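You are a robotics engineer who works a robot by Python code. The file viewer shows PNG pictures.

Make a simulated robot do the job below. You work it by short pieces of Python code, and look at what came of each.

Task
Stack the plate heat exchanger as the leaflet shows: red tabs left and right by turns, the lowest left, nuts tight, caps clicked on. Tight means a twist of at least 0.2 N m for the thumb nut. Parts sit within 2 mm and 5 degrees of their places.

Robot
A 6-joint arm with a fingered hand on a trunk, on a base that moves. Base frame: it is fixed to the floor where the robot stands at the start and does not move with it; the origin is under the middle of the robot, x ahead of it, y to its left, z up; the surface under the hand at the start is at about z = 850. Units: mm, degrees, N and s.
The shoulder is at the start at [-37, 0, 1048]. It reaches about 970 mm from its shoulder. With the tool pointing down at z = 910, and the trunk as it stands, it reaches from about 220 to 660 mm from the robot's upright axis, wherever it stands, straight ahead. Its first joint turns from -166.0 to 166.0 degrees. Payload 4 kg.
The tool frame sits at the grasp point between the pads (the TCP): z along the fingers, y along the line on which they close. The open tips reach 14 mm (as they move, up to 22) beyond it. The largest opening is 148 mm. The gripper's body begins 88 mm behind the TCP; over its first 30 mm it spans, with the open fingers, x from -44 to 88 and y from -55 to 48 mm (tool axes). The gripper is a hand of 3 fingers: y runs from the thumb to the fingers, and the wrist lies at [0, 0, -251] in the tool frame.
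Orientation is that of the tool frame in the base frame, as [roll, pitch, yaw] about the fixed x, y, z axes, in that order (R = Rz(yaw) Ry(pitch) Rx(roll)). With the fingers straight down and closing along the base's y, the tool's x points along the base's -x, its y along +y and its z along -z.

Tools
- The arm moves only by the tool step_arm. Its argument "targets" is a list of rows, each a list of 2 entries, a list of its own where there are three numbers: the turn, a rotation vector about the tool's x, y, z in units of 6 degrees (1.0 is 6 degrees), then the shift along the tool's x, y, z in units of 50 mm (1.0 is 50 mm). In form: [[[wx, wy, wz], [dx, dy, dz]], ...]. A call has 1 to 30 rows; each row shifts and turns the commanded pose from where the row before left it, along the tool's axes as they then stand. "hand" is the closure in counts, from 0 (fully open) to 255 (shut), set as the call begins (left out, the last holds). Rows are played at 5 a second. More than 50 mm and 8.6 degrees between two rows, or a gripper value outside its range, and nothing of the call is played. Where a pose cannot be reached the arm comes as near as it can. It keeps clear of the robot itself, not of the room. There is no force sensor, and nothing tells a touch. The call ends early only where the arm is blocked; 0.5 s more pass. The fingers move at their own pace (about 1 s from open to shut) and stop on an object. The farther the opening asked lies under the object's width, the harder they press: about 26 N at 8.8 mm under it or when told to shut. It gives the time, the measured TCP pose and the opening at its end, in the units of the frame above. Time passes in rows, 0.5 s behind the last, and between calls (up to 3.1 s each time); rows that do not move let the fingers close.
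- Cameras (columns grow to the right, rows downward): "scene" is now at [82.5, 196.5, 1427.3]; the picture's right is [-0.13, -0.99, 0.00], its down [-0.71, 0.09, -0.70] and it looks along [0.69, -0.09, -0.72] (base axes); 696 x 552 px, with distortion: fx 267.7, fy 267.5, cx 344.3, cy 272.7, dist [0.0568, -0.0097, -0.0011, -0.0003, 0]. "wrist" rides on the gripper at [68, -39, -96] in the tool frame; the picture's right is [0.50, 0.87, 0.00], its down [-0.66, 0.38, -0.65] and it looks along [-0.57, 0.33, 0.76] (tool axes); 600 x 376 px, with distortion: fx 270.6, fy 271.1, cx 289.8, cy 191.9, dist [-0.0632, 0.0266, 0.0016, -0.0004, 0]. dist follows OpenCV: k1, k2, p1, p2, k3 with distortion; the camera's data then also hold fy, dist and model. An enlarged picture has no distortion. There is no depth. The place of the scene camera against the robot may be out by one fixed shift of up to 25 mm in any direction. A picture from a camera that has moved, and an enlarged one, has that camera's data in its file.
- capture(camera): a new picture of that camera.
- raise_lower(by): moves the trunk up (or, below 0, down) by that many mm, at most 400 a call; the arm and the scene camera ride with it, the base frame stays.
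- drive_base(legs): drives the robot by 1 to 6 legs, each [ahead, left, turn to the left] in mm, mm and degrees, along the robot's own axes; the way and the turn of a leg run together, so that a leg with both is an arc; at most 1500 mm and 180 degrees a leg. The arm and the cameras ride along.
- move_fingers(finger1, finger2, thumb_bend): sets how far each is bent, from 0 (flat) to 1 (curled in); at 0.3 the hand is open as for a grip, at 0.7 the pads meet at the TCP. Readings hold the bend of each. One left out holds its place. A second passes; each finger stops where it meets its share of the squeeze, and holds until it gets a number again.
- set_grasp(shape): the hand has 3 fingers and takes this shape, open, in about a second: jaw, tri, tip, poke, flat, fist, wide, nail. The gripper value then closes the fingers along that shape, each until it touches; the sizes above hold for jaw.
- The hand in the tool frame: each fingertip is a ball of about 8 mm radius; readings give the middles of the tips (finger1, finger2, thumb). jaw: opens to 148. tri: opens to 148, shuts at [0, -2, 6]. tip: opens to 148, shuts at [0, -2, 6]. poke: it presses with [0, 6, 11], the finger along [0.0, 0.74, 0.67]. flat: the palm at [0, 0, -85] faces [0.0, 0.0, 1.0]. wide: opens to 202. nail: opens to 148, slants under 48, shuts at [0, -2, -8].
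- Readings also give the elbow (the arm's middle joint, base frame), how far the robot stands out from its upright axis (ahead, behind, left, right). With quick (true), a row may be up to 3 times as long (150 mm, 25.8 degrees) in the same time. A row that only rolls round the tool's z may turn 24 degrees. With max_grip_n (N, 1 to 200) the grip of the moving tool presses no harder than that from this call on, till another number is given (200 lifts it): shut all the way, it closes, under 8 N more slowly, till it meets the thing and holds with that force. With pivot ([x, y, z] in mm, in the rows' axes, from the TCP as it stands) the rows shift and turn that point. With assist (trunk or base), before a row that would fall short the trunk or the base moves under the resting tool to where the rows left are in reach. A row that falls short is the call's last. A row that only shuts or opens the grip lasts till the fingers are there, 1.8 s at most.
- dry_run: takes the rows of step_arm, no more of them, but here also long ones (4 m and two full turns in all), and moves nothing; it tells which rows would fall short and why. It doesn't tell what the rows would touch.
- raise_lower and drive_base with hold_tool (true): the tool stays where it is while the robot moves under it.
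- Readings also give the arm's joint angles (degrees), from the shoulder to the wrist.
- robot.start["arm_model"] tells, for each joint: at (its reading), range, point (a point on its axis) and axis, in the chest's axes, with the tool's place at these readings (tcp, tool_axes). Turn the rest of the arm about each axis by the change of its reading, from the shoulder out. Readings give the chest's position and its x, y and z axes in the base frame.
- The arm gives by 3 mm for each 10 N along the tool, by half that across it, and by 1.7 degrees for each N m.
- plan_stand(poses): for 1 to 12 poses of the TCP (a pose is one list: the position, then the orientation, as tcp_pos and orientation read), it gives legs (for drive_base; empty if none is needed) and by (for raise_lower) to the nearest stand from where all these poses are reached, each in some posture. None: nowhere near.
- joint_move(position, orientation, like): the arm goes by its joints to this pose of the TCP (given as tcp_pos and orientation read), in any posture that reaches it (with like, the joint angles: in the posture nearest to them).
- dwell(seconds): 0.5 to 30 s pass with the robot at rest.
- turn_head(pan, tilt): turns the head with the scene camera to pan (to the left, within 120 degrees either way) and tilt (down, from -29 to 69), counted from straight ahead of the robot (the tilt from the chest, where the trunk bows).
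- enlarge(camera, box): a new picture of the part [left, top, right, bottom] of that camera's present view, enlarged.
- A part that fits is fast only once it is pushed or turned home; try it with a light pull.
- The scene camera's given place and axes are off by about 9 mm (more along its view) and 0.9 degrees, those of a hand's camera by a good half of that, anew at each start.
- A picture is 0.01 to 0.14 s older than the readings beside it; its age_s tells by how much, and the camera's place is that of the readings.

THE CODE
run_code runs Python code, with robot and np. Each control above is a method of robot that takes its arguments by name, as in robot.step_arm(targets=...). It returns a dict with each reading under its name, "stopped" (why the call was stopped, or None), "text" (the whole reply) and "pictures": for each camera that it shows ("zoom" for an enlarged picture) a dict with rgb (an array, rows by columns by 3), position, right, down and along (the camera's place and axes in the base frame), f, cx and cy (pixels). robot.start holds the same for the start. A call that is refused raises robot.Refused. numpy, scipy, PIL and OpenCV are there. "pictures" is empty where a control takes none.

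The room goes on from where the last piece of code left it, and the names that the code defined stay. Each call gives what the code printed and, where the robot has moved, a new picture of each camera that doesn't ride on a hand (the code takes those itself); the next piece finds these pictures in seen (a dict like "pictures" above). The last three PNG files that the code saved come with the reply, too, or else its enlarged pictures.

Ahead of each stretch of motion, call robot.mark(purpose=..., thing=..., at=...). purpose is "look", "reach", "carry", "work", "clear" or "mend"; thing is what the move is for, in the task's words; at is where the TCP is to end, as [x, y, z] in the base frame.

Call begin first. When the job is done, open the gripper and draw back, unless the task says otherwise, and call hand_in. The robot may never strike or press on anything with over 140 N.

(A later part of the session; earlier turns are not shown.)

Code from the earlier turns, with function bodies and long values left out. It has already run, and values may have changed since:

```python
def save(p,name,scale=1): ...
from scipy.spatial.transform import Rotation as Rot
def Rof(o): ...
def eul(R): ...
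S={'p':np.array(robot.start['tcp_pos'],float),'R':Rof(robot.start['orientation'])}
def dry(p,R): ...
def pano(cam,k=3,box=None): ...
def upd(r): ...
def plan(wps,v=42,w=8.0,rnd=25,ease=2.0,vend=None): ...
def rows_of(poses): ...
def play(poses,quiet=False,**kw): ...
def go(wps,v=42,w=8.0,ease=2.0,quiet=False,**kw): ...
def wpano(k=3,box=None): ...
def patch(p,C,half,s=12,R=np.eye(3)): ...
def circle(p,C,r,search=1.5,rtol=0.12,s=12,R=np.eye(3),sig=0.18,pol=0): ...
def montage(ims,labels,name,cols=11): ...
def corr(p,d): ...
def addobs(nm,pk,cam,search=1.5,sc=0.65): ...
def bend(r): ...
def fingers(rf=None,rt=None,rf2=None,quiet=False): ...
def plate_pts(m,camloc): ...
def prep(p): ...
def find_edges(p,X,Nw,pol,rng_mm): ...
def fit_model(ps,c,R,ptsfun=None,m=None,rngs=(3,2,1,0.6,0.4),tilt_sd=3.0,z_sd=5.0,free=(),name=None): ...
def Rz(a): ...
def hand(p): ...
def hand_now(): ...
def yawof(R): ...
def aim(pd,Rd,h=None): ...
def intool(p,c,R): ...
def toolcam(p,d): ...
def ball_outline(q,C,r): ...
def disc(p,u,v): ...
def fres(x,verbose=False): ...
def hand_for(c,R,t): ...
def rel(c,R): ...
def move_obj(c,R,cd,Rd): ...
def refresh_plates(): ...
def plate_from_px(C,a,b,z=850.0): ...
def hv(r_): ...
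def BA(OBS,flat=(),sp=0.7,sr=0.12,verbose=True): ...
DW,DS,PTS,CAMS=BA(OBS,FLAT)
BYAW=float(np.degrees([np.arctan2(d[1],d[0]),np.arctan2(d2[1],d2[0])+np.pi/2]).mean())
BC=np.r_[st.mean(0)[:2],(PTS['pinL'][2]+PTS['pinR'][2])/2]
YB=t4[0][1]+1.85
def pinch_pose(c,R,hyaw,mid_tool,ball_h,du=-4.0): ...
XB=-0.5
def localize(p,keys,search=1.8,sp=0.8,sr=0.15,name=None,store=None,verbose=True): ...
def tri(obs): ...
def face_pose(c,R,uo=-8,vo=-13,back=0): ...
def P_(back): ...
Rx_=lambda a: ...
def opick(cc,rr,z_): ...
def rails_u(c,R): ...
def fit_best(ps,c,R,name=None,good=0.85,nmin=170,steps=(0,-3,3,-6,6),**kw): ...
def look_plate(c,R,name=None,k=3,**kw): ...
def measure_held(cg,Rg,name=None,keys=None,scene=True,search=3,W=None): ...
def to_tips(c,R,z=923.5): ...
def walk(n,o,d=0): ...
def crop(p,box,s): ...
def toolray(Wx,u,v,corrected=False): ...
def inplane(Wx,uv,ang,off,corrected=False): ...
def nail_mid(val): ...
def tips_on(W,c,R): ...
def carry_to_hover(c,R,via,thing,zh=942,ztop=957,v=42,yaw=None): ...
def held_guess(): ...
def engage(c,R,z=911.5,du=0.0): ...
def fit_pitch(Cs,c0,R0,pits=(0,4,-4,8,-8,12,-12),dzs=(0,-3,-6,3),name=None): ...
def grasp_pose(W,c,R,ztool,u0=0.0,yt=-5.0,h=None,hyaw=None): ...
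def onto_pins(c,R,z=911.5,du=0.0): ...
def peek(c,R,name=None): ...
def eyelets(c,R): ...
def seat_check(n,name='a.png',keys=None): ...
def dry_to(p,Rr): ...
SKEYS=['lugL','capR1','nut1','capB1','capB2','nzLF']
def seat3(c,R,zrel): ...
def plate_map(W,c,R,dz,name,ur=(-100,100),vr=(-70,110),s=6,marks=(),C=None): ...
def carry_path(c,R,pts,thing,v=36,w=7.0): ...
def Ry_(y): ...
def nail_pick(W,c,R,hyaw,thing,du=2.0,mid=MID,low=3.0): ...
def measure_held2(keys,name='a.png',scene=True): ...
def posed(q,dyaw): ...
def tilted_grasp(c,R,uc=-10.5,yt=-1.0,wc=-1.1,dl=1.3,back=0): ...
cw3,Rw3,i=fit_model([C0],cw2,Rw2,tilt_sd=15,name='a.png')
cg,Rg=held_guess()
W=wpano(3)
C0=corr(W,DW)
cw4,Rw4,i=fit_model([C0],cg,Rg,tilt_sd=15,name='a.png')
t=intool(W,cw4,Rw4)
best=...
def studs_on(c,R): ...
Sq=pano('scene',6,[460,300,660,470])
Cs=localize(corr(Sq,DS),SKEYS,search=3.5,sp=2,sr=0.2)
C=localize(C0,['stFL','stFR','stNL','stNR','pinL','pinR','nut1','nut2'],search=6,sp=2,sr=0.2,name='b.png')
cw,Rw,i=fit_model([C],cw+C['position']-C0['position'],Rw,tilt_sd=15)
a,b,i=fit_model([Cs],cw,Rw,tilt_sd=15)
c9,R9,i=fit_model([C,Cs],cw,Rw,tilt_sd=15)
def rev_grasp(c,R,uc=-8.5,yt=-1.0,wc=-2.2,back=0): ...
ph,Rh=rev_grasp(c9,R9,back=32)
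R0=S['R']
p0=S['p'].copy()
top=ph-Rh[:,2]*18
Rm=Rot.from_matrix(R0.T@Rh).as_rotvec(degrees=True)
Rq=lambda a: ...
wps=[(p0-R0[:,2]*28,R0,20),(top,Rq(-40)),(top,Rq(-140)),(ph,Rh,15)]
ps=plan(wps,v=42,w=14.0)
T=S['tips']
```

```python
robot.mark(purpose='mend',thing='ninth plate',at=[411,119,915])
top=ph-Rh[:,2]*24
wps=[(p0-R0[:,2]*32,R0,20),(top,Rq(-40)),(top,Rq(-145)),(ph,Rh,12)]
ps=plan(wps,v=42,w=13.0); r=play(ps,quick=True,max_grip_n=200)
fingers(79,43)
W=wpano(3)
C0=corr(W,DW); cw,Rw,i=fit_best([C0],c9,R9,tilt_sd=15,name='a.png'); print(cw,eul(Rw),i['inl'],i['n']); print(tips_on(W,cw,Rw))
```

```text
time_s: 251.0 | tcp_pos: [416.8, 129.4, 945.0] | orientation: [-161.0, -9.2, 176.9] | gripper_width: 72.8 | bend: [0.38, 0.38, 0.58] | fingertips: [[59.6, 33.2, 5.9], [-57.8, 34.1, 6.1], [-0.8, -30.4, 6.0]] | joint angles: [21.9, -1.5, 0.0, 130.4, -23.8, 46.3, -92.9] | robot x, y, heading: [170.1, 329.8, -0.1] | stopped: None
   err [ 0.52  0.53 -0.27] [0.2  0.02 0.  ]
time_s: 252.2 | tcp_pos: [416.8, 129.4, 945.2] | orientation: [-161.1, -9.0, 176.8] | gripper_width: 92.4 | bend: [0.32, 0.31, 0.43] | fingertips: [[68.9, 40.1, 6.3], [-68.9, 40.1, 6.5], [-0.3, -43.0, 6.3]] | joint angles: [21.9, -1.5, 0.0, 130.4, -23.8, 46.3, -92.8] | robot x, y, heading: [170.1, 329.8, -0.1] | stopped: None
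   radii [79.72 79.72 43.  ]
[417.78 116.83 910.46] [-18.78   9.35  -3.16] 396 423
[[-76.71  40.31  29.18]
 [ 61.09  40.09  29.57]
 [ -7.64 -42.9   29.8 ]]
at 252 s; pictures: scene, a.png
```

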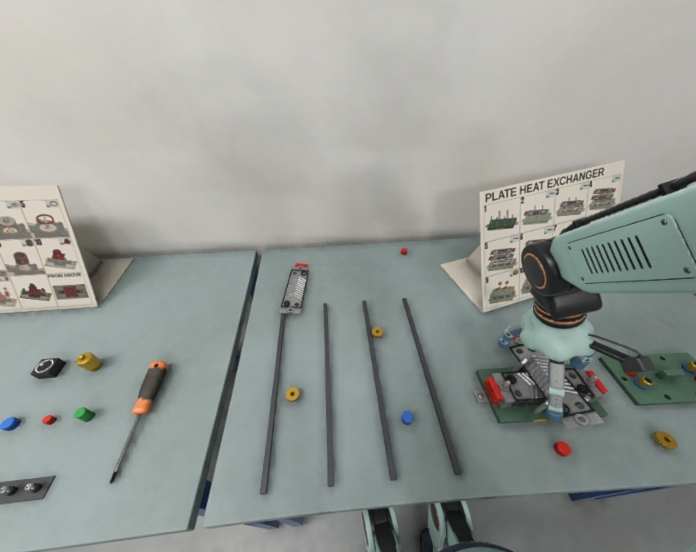

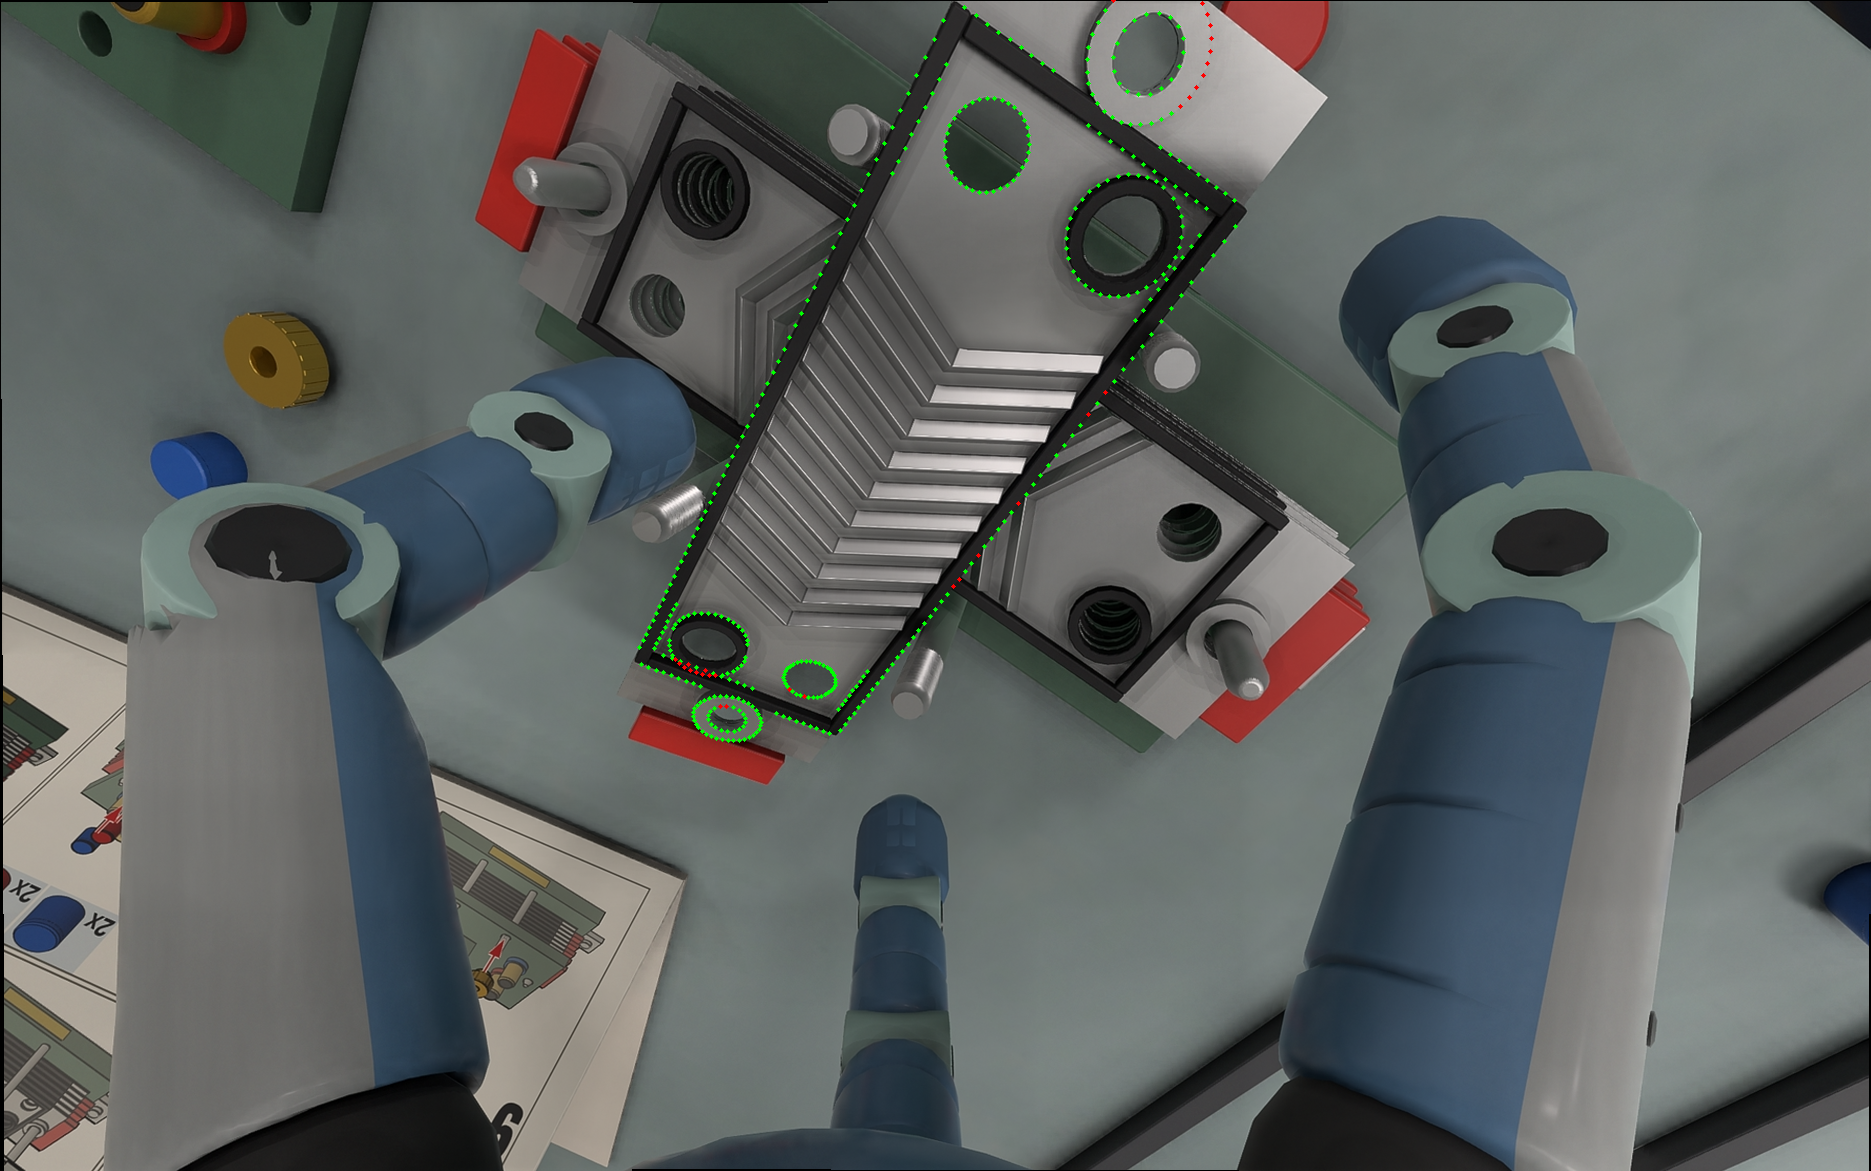

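```python
h=hand(W)
pd,Rd=rev_grasp(cw,Rw,back=0); pg,Rg=aim(pd,Rd,h); print(pg-S['p'])
go([(pg-Rg[:,2]*10,Rg,12),(pg,Rg,5)],ease=1.2,max_grip_n=14)
W=wpano(3)
C0=corr(W,DW); cw2,Rw2,i=fit_best([C0],cw,Rw,tilt_sd=15); print(cw2,eul(Rw2),i['inl'],i['n']); T=tips_on(W,cw2,Rw2); print(T)
assert abs(T[:,2]+2).max()<1.6 and abs(T[:,1]).min()>36
fingers(65.5,27)
W=wpano(3)
C0=corr(W,DW); cw3,Rw3,i=fit_best([C0],cw2,Rw2,tilt_sd=15,name='a.png'); print(cw3,eul(Rw3),i['inl'],i['n']); print(tips_on(W,cw3,Rw3)); t=intool(W,cw3,Rw3); print(t[0],eul(t[1])); S['t']=t
```

```text
[ -6.59  -9.48 -30.01]
time_s: 253.8 | tcp_pos: [409.2, 120.4, 914.7] | orientation: [-161.4, -9.3, 176.9] | gripper_width: 89.8 | bend: [0.31, 0.31, 0.51] | fingertips: [[68.9, 40.1, 6.3], [-68.9, 40.1, 6.5], [0.6, -39.9, 4.4]] | joint angles: [23.7, 2.2, 0.0, 132.4, -25.6, 41.0, -91.8] | robot x, y, heading: [170.1, 329.8, -0.1] | stopped: None
   err [-0.49  1.01 -0.56] [ 0.02 -0.13  0.06]
[418.91 117.12 910.45] [-18.53   9.32  -3.33] 383 421
[[-78.3   41.05  -2.07]
 [ 59.5   41.3   -2.48]
 [ -9.85 -38.83  -0.4 ]]
Traceback (most recent call last):
  File "code159", line 6, in <module>
    assert abs(T[:,2]+2).max()<1.6 and abs(T[:,1]).min()>36
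           ^^^^^^^^^^^^^^^^^^^^^^^^^^^^^^^^^^^^^^^^^^^^^^^^
AssertionError
at 254 s; pictures: scene, 2796_zoom.png, 2797_zoom.png, 2798_zoom.png
```

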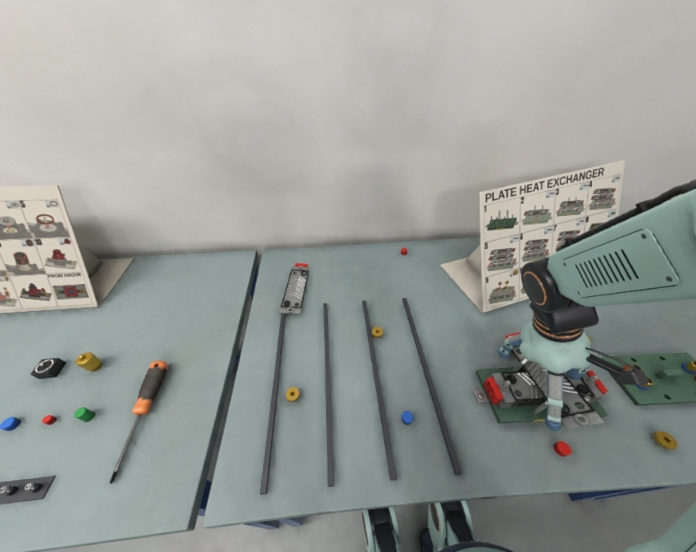

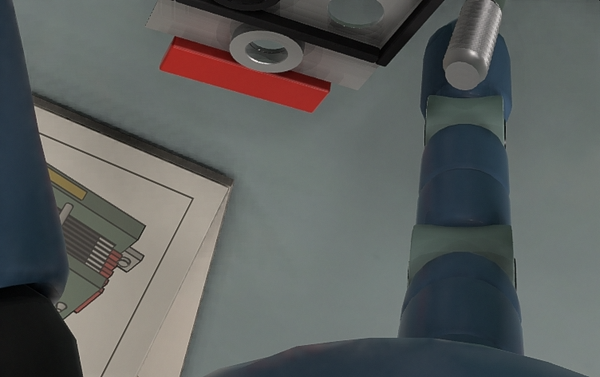

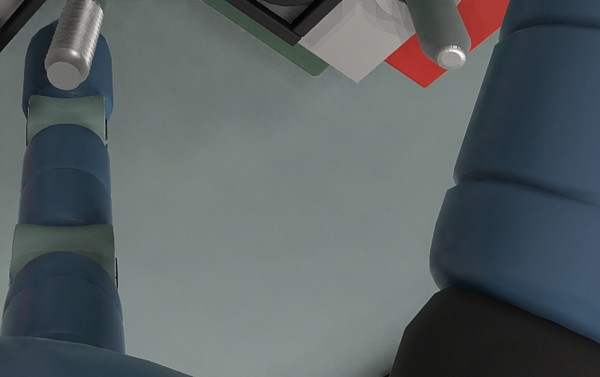

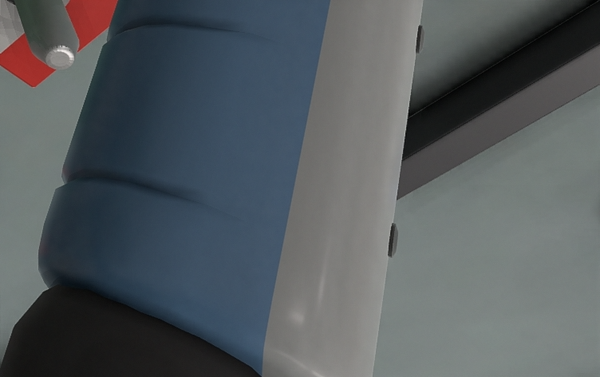

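```python
fingers(65.5,27)
W=wpano(3)
C0=corr(W,DW); cw3,Rw3,i=fit_best([C0],cw2,Rw2,tilt_sd=15,name='a.png'); print(cw3,eul(Rw3),i['inl'],i['n']); print(tips_on(W,cw3,Rw3)); t=intool(W,cw3,Rw3); print(t[0],eul(t[1])); S['t']=t
```

```text
time_s: 255.1 | tcp_pos: [410.6, 116.6, 914.4] | orientation: [-161.3, -9.3, 176.8] | gripper_width: 77.1 | bend: [0.35, 0.36, 0.58] | fingertips: [[62.7, 36.0, 6.0], [-62.5, 36.7, 6.4], [-0.2, -30.5, 5.6]] | joint angles: [23.8, 2.1, 0.0, 132.2, -25.8, 41.1, -91.8] | robot x, y, heading: [170.1, 329.7, -0.1] | stopped: None
   radii [72.3  72.48 30.5 ]
[418.5  117.54 909.85] [-18.36   9.06  -3.25] 363 402
[[-71.6   33.67  -1.59]
 [ 53.6   34.67  -2.34]
 [ -8.53 -32.68  -0.99]]
[-8.81  2.15  4.4 ] [-179.68    0.16 -179.86]
at 255 s; pictures: scene, a.png
```

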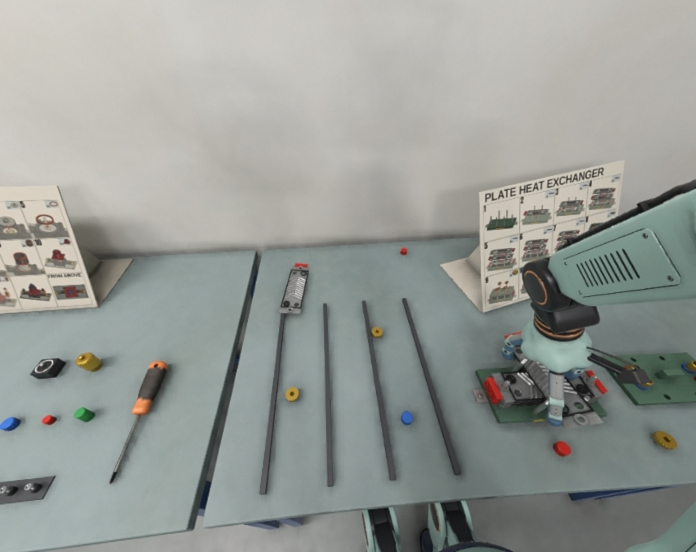

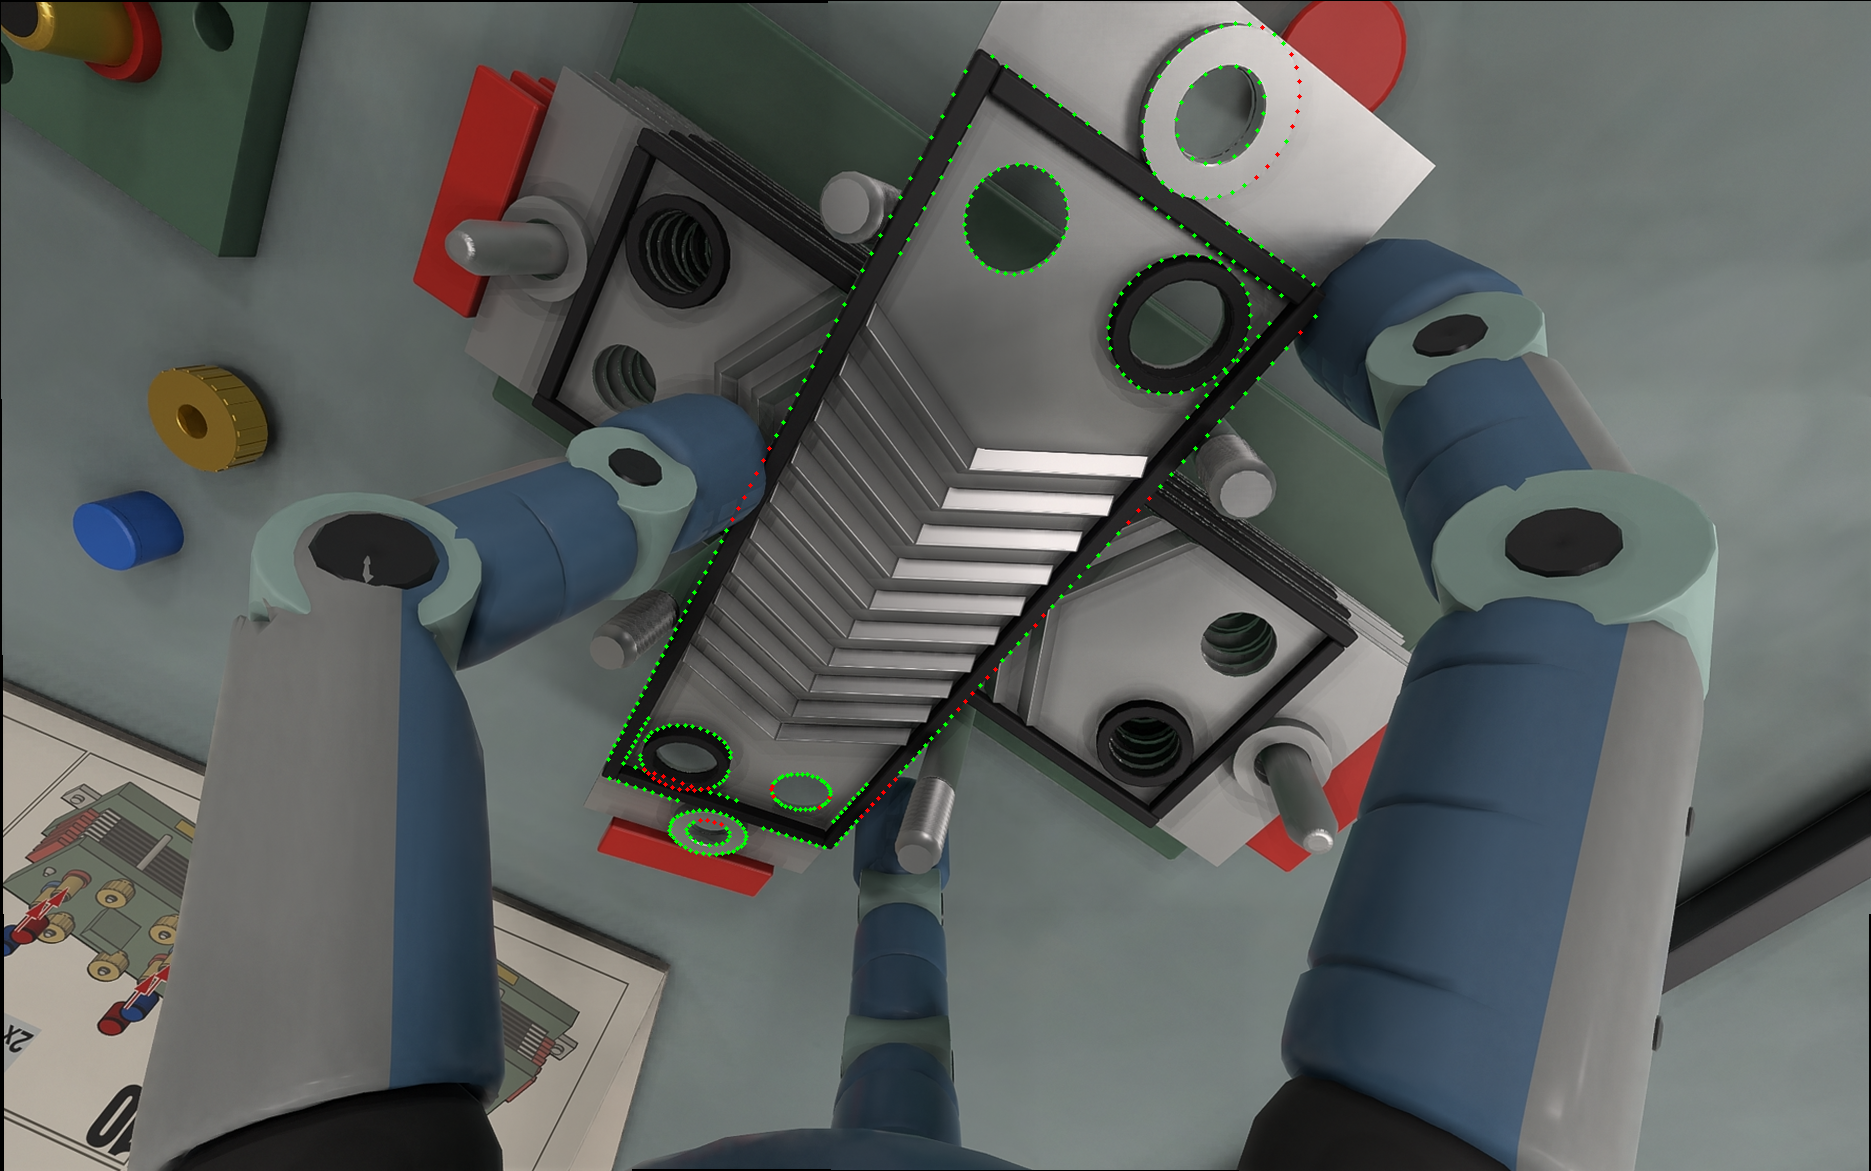

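```python
u_,v_,w_=Rw3.T; piv=cw3+Rw3@[0,26.8,-3.9]
p0=S['p']-3.3*v_; R0=S['R']
def rolled(a,sh,up):
    D=Rot.from_rotvec(-a*u_,degrees=True).as_matrix(); side=np.array([v_[0],v_[1],0]); side/=np.linalg.norm(side)
    return piv+D@(p0-piv)-sh*side+[0,0,up],D@R0
wps=[rolled(2.5,0.3,0.5)+(3,),rolled(11,2.0,4)+(5,)]
ps=plan(wps,w=2.5,ease=1.2); print(len(ps),robot.dry_run(targets=rows_of(ps))['text'][:40])
play(ps)
cg,Rg=held_guess(); W=wpano(3)
C0=corr(W,DW); cw4,Rw4,i=fit_best([C0],cg,Rg,tilt_sd=15,name='a.png'); print(cw4,eul(Rw4),i['inl'],i['n']); print(tips_on(W,cw4,Rw4)); t=intool(W,cw4,Rw4); print(t[0],eul(t[1]))
C=localize(C0,['stFL','stFR','stNL','stNR','pinL','pinR','nut1','capB1'],search=3.5,sp=2,sr=0.2,name='b.png')
c,R,i=fit_model([C],cw4+C['position']-C0['position'],Rw4,tilt_sd=15); studs_on(c,R)
```

```text
6 every row is in reach
fingertips at the 
time_s: 256.8 | tcp_pos: [408.9, 118.6, 924.8] | orientation: [-150.3, -9.3, 176.7] | gripper_width: 74.4 | bend: [0.36, 0.37, 0.6] | fingertips: [[61.4, 36.6, 5.8], [-59.1, 35.8, 5.1], [-0.7, -30.1, 7.5]] | joint angles: [16.4, 1.4, 0.0, 135.4, -43.1, 43.6, -71.0] | robot x, y, heading: [170.0, 329.8, -0.1] | stopped: None
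   err [-1.71  0.65 -0.08] [ 0.09 -0.08  0.2 ]
[417.09 118.47 919.18] [-27.26   9.35  -3.24] 370 407
[[-69.75  32.75  -2.89]
 [ 50.74  31.93  -1.63]
 [ -7.69 -33.99  -1.3 ]]
[-8.38  3.8   4.7 ] [-177.41   -0.25  179.97]
  loc [-1.14 -0.27  2.18  0.12  0.07  0.08] {'stFL': 0.4, 'stFR': 0.8, 'stNL': 0.6, 'stNR': 0.3, 'pinL': 0.8, 'pinR': 4.3, 'nut1': 0.1, 'capB1': 0.3}
stFL top in plate frame [25.  18.  27.8] axis crosses top plane [30.2 32.3  0. ] z 897.8
stFR top in plate frame [ 25.1 -35.3   0.4] axis crosses top plane [ 25.2 -35.1   0. ] z 929.1
stNL top in plate frame [-49.8  23.7  16.6] axis crosses top plane [-46.7  32.2   0. ] z 910.5
stNR top in plate frame [-49.7 -29.6 -10.8] axis crosses top plane [-51.7 -35.2   0. ] z 941.8
-90 [array([328.2, 144.4, 916.7]), array([329.4,  96.6, 940.9])]
-72 [array([345.9, 143.4, 913.8]), array([347.2,  95.6, 938. ])]
-26 [array([391.2, 140.7, 906.2]), array([392.4,  92.9, 930.4])]
-10 [array([406.9, 139.8, 903.6]), array([408.2,  92. , 927.8])]
0 [array([416.8, 139.2, 901.9]), array([418. ,  91.4, 926.1])]
26 [array([442.4, 137.7, 897.6]), array([443.6,  89.9, 921.8])]
72 [array([487.7, 135.1, 890. ]), array([488.9,  87.3, 914.2])]
90 [array([505.4, 134.1, 887.1]), array([506.7,  86.3, 911.3])]
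at 257 s; pictures: scene, a.png, b.png
```

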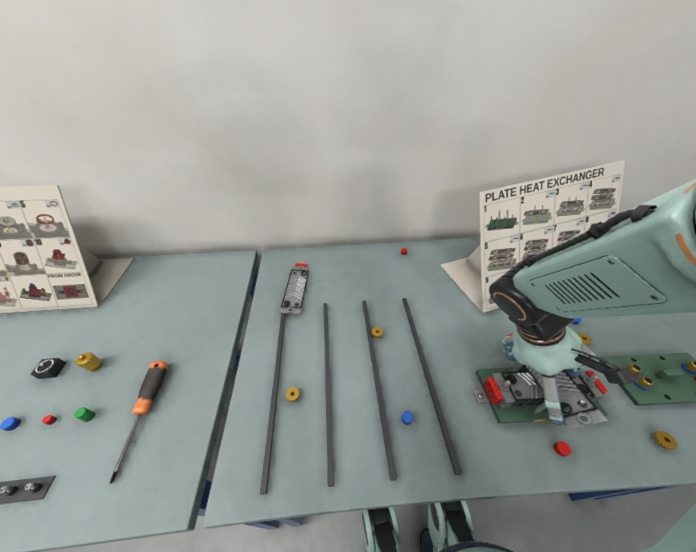

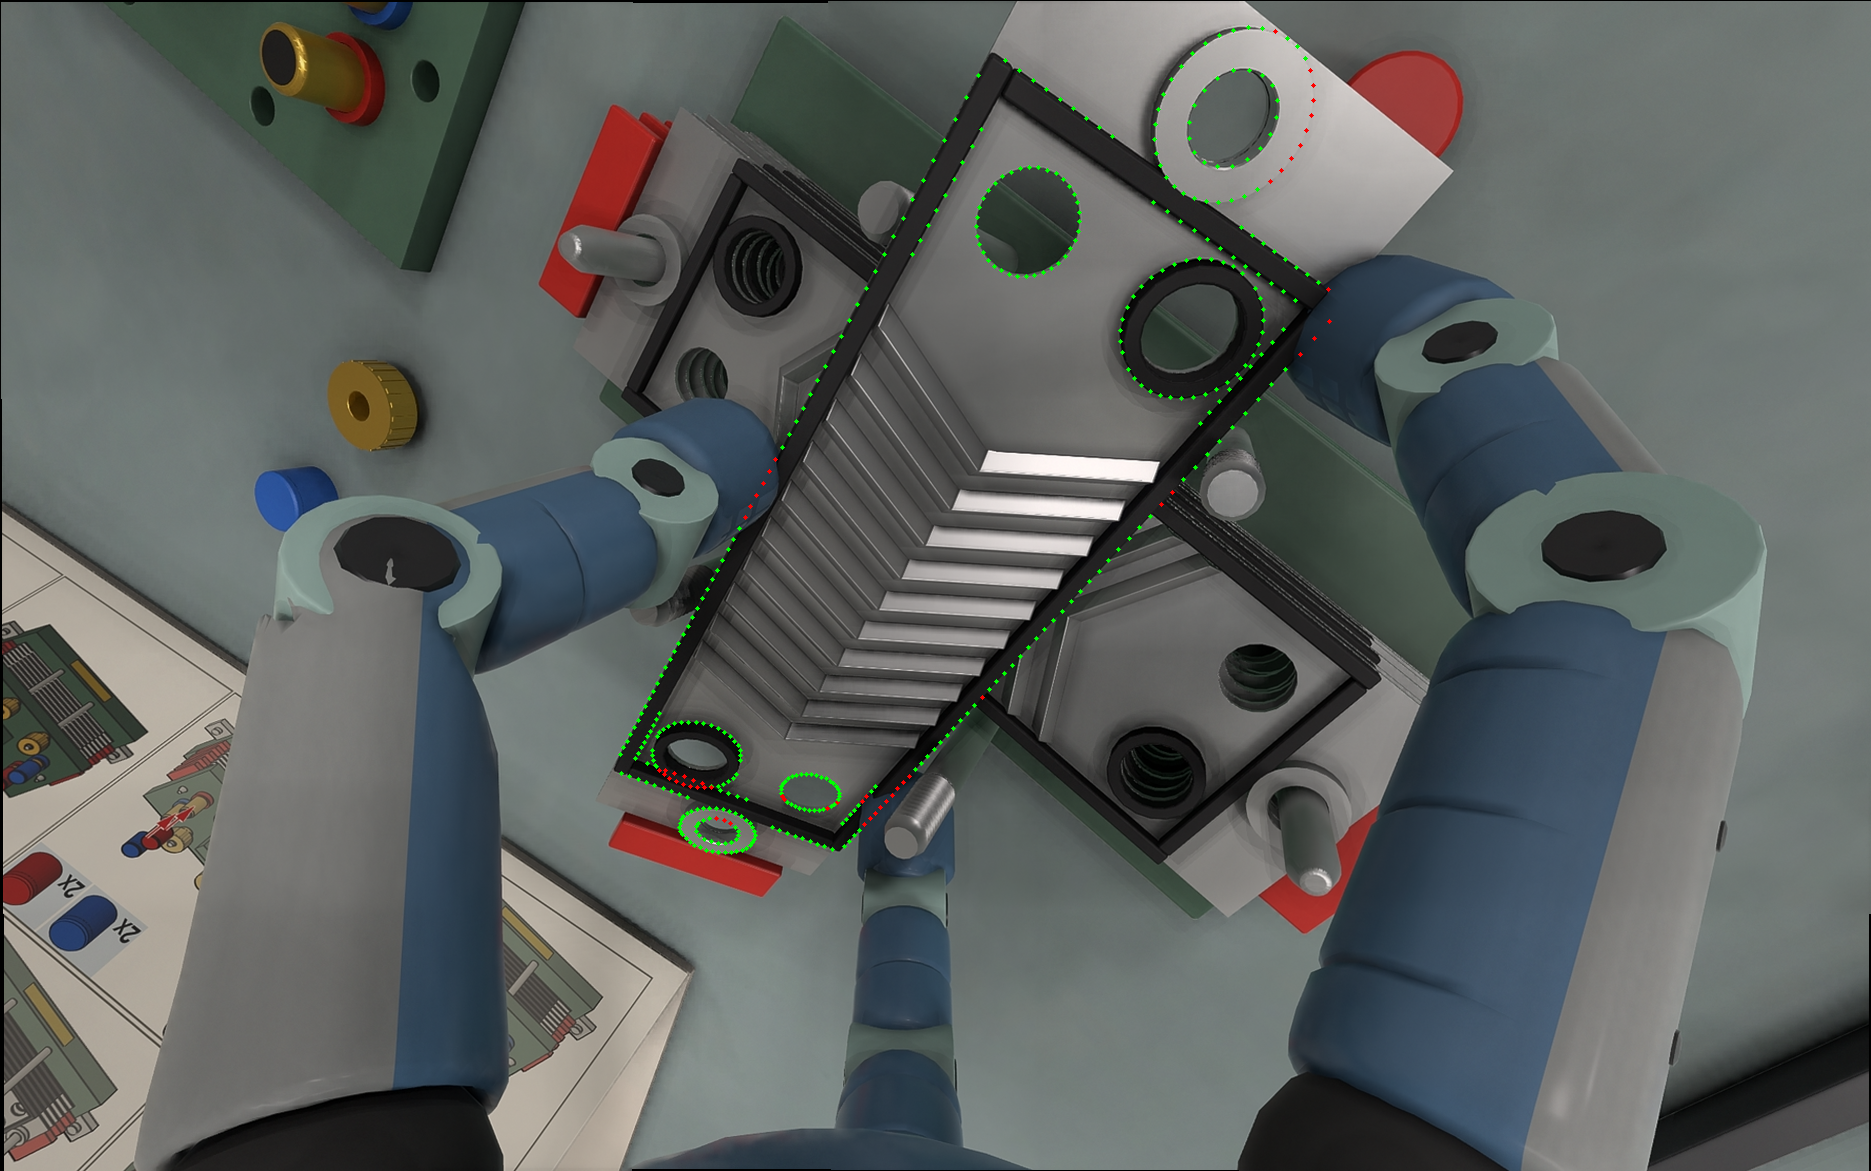

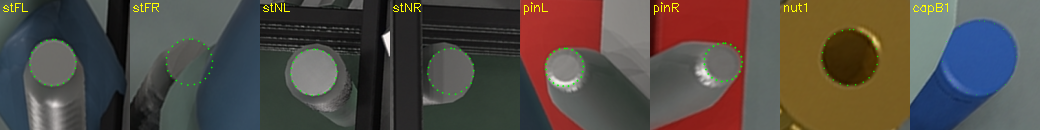

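```python
S['t']=t
go([(S['p']+[0,-0.7,6],S['R'],6),(S['p']+[0,-0.7,46],S['R'],10)],ease=1.2)
cg,Rg=held_guess(); W=wpano(3)
C0=corr(W,DW); c,R,i=fit_best([C0],cg,Rg,tilt_sd=15,name='a.png'); print(c,eul(R),i['inl'],i['n']); print(tips_on(W,c,R)); t=intool(W,c,R); print(t[0],eul(t[1]))
S['t']=t
pts=[(np.r_[BC[:2],972],-20,20),(np.r_[BC[:2],966],-140,None),(np.r_[BC[:2],962],-255,None),(np.r_[BC[:2],942],BYAW-360,12)]
wps=[move_obj(c,R,np.array(q,float),Rz(y))+(vv or 36,) for q,y,vv in pts]
ps=plan(wps,v=36,w=11.5); print(len(ps),robot.dry_run(targets=rows_of(ps)[:30])['text'])
for q,Q in ps:
    X=q+(t[0]+np.array([[a,b,-3.9] for a in(-95,0,95) for b in(-27,27)])@t[1].T)@Q.T; print(eul(Q).round(0),round(X[:,2].min()),round((q+S['tips']@Q.T)[:,2].min()),end=' | ')
```

```text
time_s: 258.6 | tcp_pos: [411.0, 117.2, 969.4] | orientation: [-150.3, -9.1, 176.8] | gripper_width: 74.4 | bend: [0.36, 0.37, 0.6] | fingertips: [[61.4, 36.6, 5.8], [-59.1, 35.8, 5.1], [-0.7, -30.1, 7.5]] | joint angles: [16.9, -4.4, 0.0, 132.7, -37.9, 49.7, -79.0] | robot x, y, heading: [170.1, 329.8, -0.1] | stopped: None
   err [ 0.39 -0.05 -1.48] [ 0.1  -0.3   0.22]
[418.78 116.37 962.02] [-27.16   9.28  -3.38] 361 400
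[[-69.77  32.74  -2.88]
 [ 50.73  31.95  -1.65]
 [ -7.69 -33.98  -1.28]]
[-8.39  3.79  4.7 ] [-177.38   -0.23  179.98]
28 every row is in reach
fingertips at the last pose, as now bent (base frame): [[372.0, 47.0, 942.0], [378.0, 167.0, 942.0], [440.0, 104.0, 943.0]]
[-153.   -8.  176.] 935 942 | [-159.   -6.  172.] 945 950 | [-168.   -3.  167.] 957 961 | [-175.   -1.  160.] 966 969 | [-178.   -0.  150.] 969 971 | [-178.   -0.  139.] 968 970 | [-178.   -0.  128.] 968 970 | [-178.   -0.  117.] 967 969 | [-178.   -0.  106.] 967 969 | [-178.   -0.   94.] 966 968 | [-178.   -0.   83.] 966 968 | [-178.   -0.   72.] 965 967 | [-178.   -0.   61.] 964 967 | [-178.   -0.   50.] 964 966 | [-178.   -0.   39.] 963 965 | [-178.   -0.   28.] 963 965 | [-178.   -0.   17.] 963 965 | [-178.   -0.    5.] 962 964 | [-178.   -0.   -5.] 962 964 | [-178.   -0.  -17.] 961 963 | [-178.   -0.  -28.] 961 963 | [-178.   -0.  -39.] 961 963 | [-178.   -0.  -50.] 960 962 | [-178.   -0.  -61.] 960 962 | [-178.   -0.  -72.] 958 960 | [-178.   -0.  -83.] 950 952 | [-178.   -0.  -90.] 942 944 | [-178.   -0.  -93.] 939 941 |
at 259 s; pictures: scene, a.png
```

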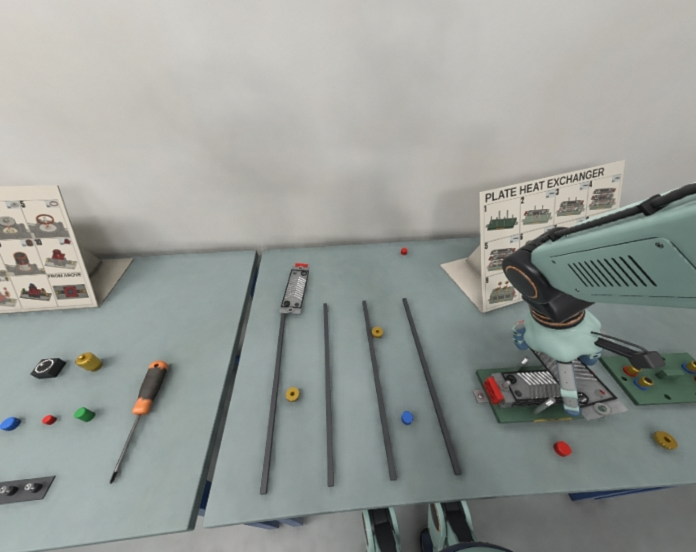

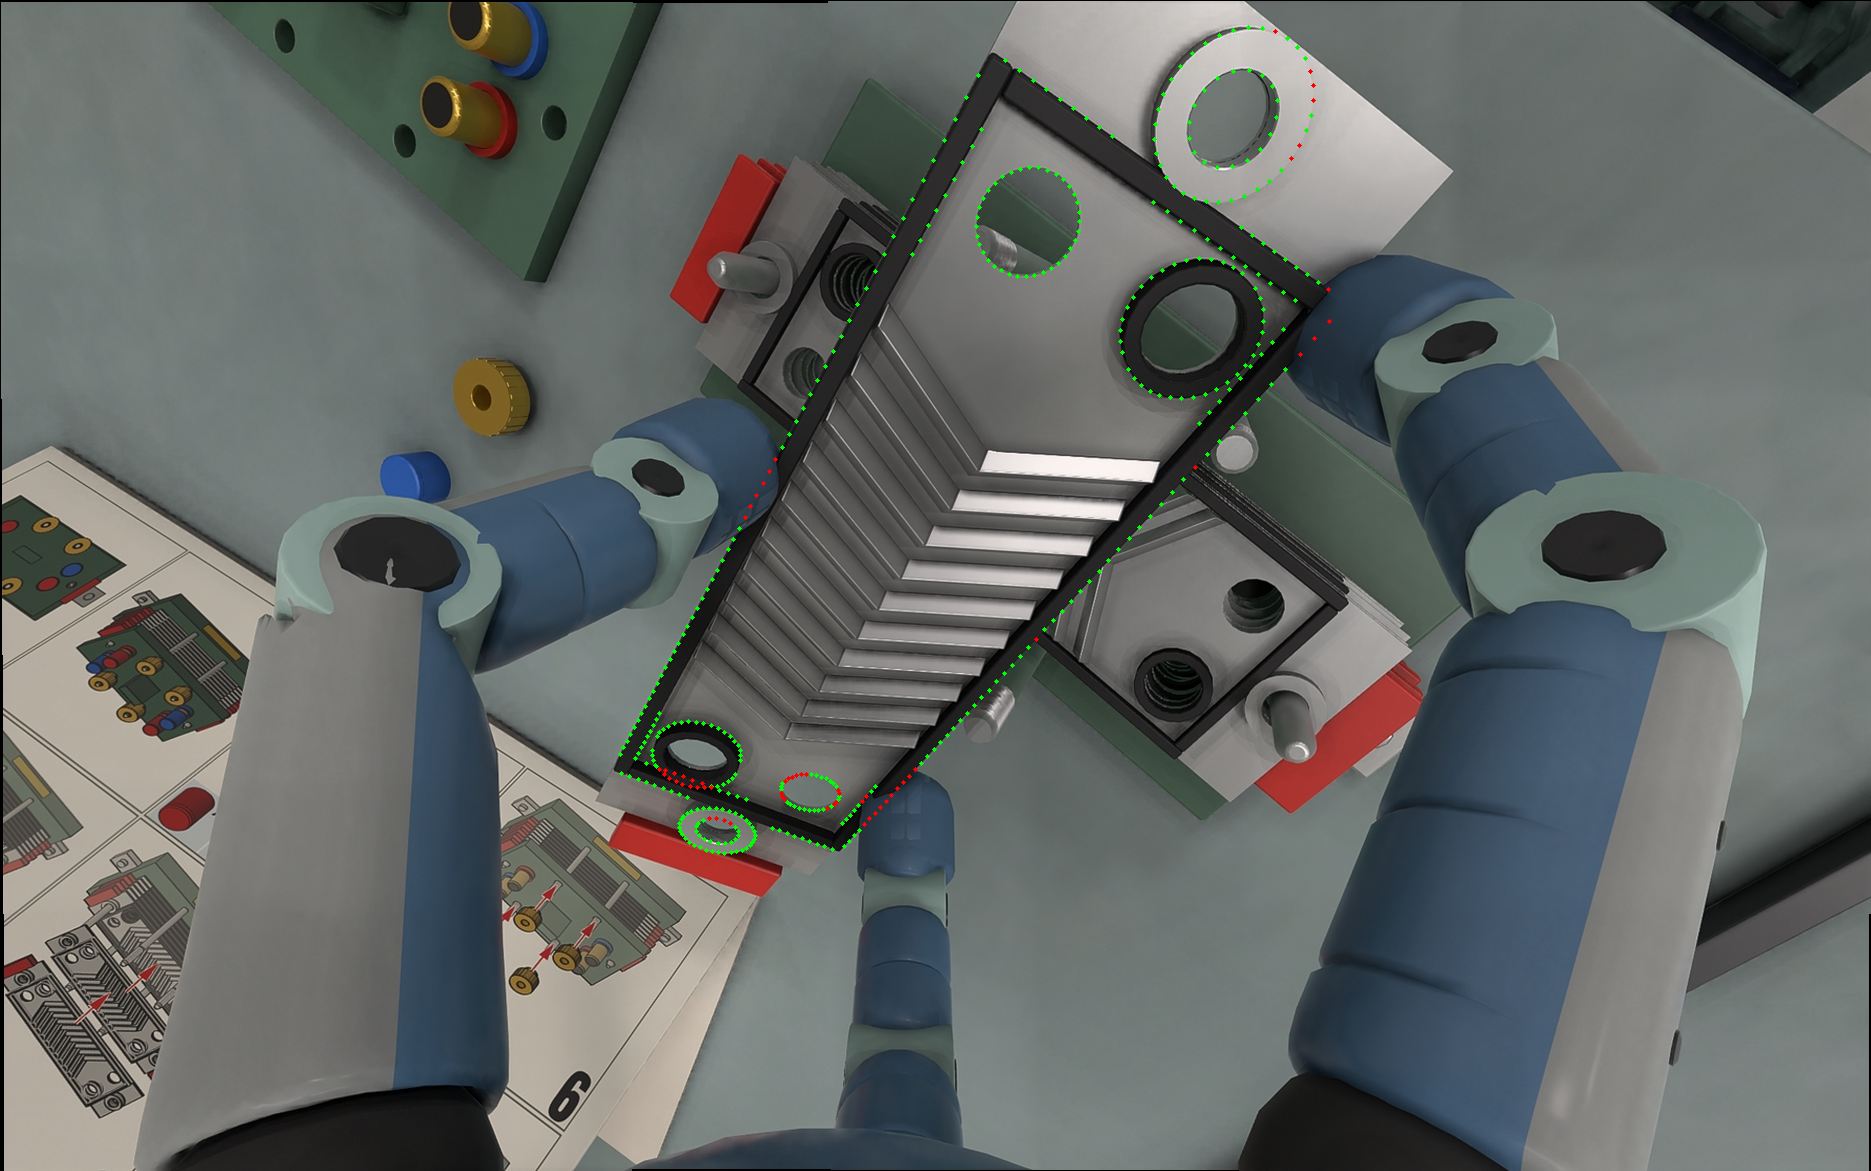

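```python
robot.mark(purpose='carry',thing='ninth plate',at=[404,108,904])
play(ps,quick=True)
LOCK4=['stNL','stNR','stFL','stFR','capR1','nut2','nzLF','nzLN','lugR','lugL','nut1','capB2','capB1','pinL','pinR']
c,R=measure_held(*held_guess(),name='a.png',keys=LOCK4); print(S['ok']); print(tips_on(S['W'],*[*(lambda h:(h[0]+h[1]@S['t'][0],h[1]@S['t'][1]))(hand(S['W']))]))
```

```text
time_s: 264.7 | tcp_pos: [410.9, 107.0, 948.2] | orientation: [-177.5, -0.3, -93.0] | gripper_width: 72.5 | bend: [0.37, 0.38, 0.57] | fingertips: [[58.7, 33.1, 6.8], [-57.6, 34.9, 5.4], [-0.1, -31.1, 6.3]] | joint angles: [42.9, -2.0, 0.0, 129.3, 12.3, 43.7, 131.6] | robot x, y, heading: [170.1, 329.8, -0.1] | stopped: None
   err [ 0.87  0.26 -0.58] [0.03 0.24 0.01]
  loc [-2.12 -1.78 -1.13  0.1   0.03  0.13] {'stNL': 0.7, 'stNR': 0.6, 'stFR': 2.7, 'capR1': 0.2, 'lugL': 9.6, 'capB2': 0.3, 'pinL': 13.5, 'pinR': 0.1}
  wrist: along -2.51 across -3.80 over pins 24.61 angles [-3.2   0.81  1.01] 374 407 in tool [-8.35  2.42  5.93] [179.33  -0.46 179.33]
  scene: along -2.83 across -3.71 over pins 24.62 angles [-3.2   0.97  0.69] 263 339
True
[[-66.68  31.47  -1.03]
 [ 49.62  31.89   1.3 ]
 [ -8.64 -33.41  -0.83]]
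at 265 s; pictures: scene, a.png
```

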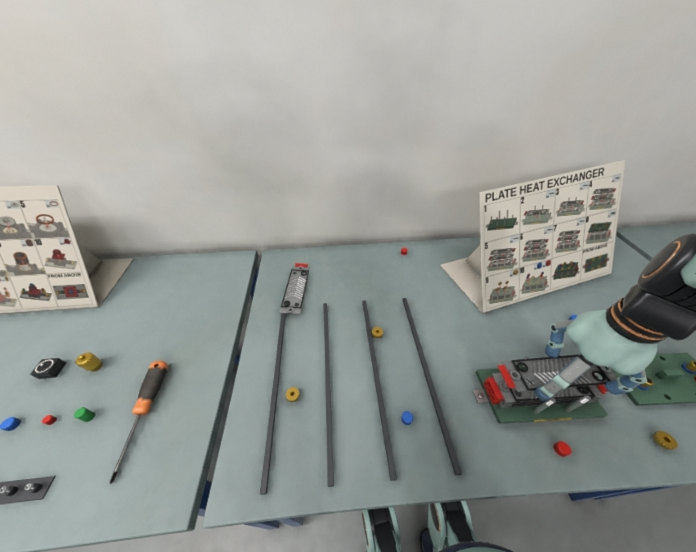

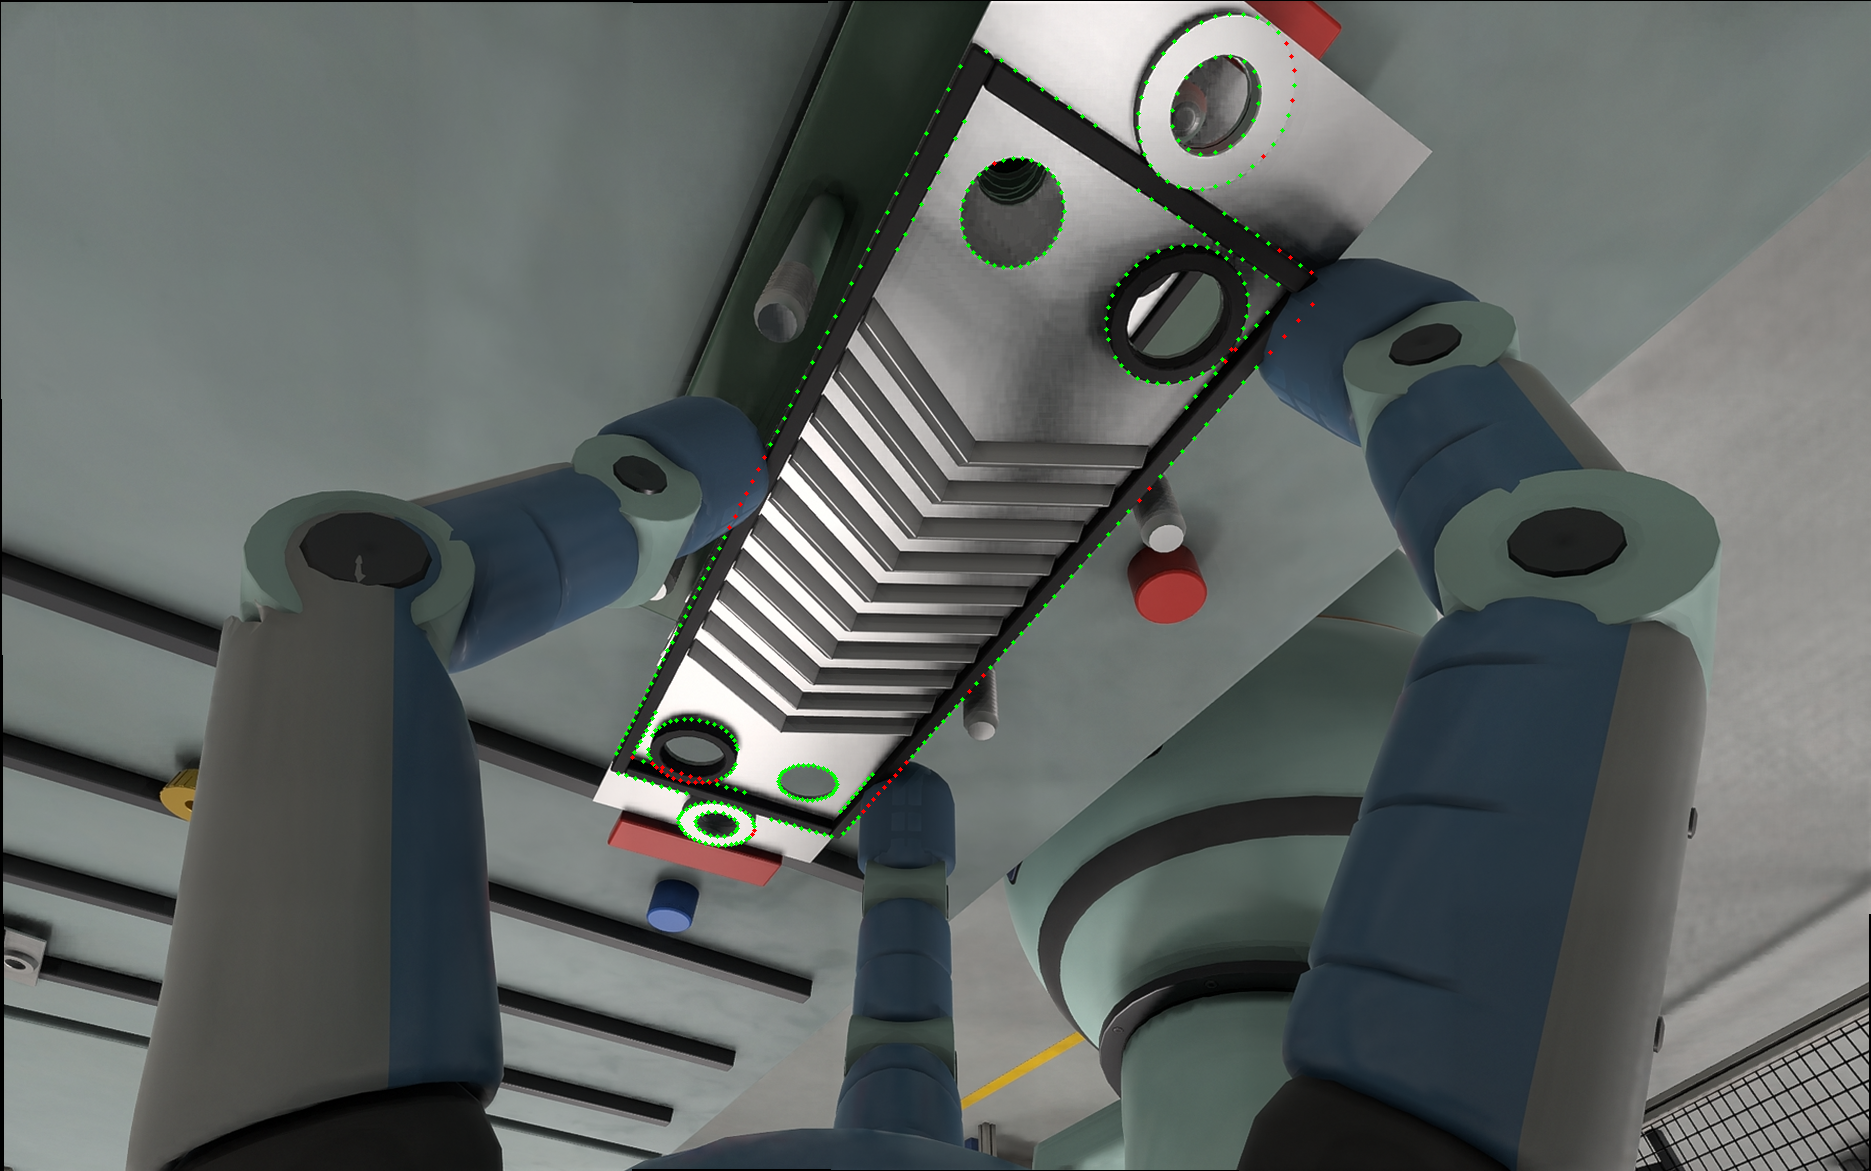

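```python
to_tips(c,R)
c,R=measure_held(*held_guess(),name='a.png',keys=['stNL','stNR','stFR','capR1','capB2','pinR']); print(S['ok']); eyelets(c,R); print(S['t'][0],eul(S['t'][1]))
assert S['ok'] and np.linalg.norm((c-BC)[:2])<2
engage(c,R)
c2,R2,t2,i=peek(c,R,'b.png')
```

```text
time_s: 265.7 | tcp_pos: [407.2, 107.3, 930.7] | orientation: [179.5, 0.4, -93.9] | gripper_width: 72.5 | bend: [0.37, 0.38, 0.57] | fingertips: [[58.7, 33.1, 6.8], [-57.6, 34.9, 5.4], [-0.1, -31.1, 6.3]] | joint angles: [41.8, 1.0, 0.0, 129.1, 10.1, 43.3, 135.0] | robot x, y, heading: [170.1, 329.8, -0.1] | stopped: None
   err [ 0.56 -2.07  0.33] [ 0.24  0.3  -0.13]
  loc [-1.34 -0.79 -1.8   0.23  0.12  0.05] {'stNL': 0.7, 'stNR': 0.4, 'stFR': 0.2, 'capR1': 0.3, 'capB2': 0.5, 'pinR': 50.3}
  wrist: along -1.88 across 0.86 over pins 8.00 angles [-0.25  0.3  -0.07] 356 403 in tool [-8.33  2.39  5.88] [179.29  -0.5  179.31]
  scene: along -0.93 across 0.82 over pins 8.00 angles [-0.24  0.32  0.08] 326 358
False
    pinL eyelet-pin [-2.05  0.66  7.48]
    pinR eyelet-pin [-2.01  0.78  8.53]
[-8.33  2.39  5.88] [179.29  -0.5  179.31]
Traceback (most recent call last):
  File "code164", line 3, in <module>
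    assert S['ok'] and np.linalg.norm((c-BC)[:2])<2
           ^^^^^^^^^^^^^^^^^^^^^^^^^^^^^^^^^^^^^^^^
AssertionError
at 266 s; pictures: scene, a.png
```

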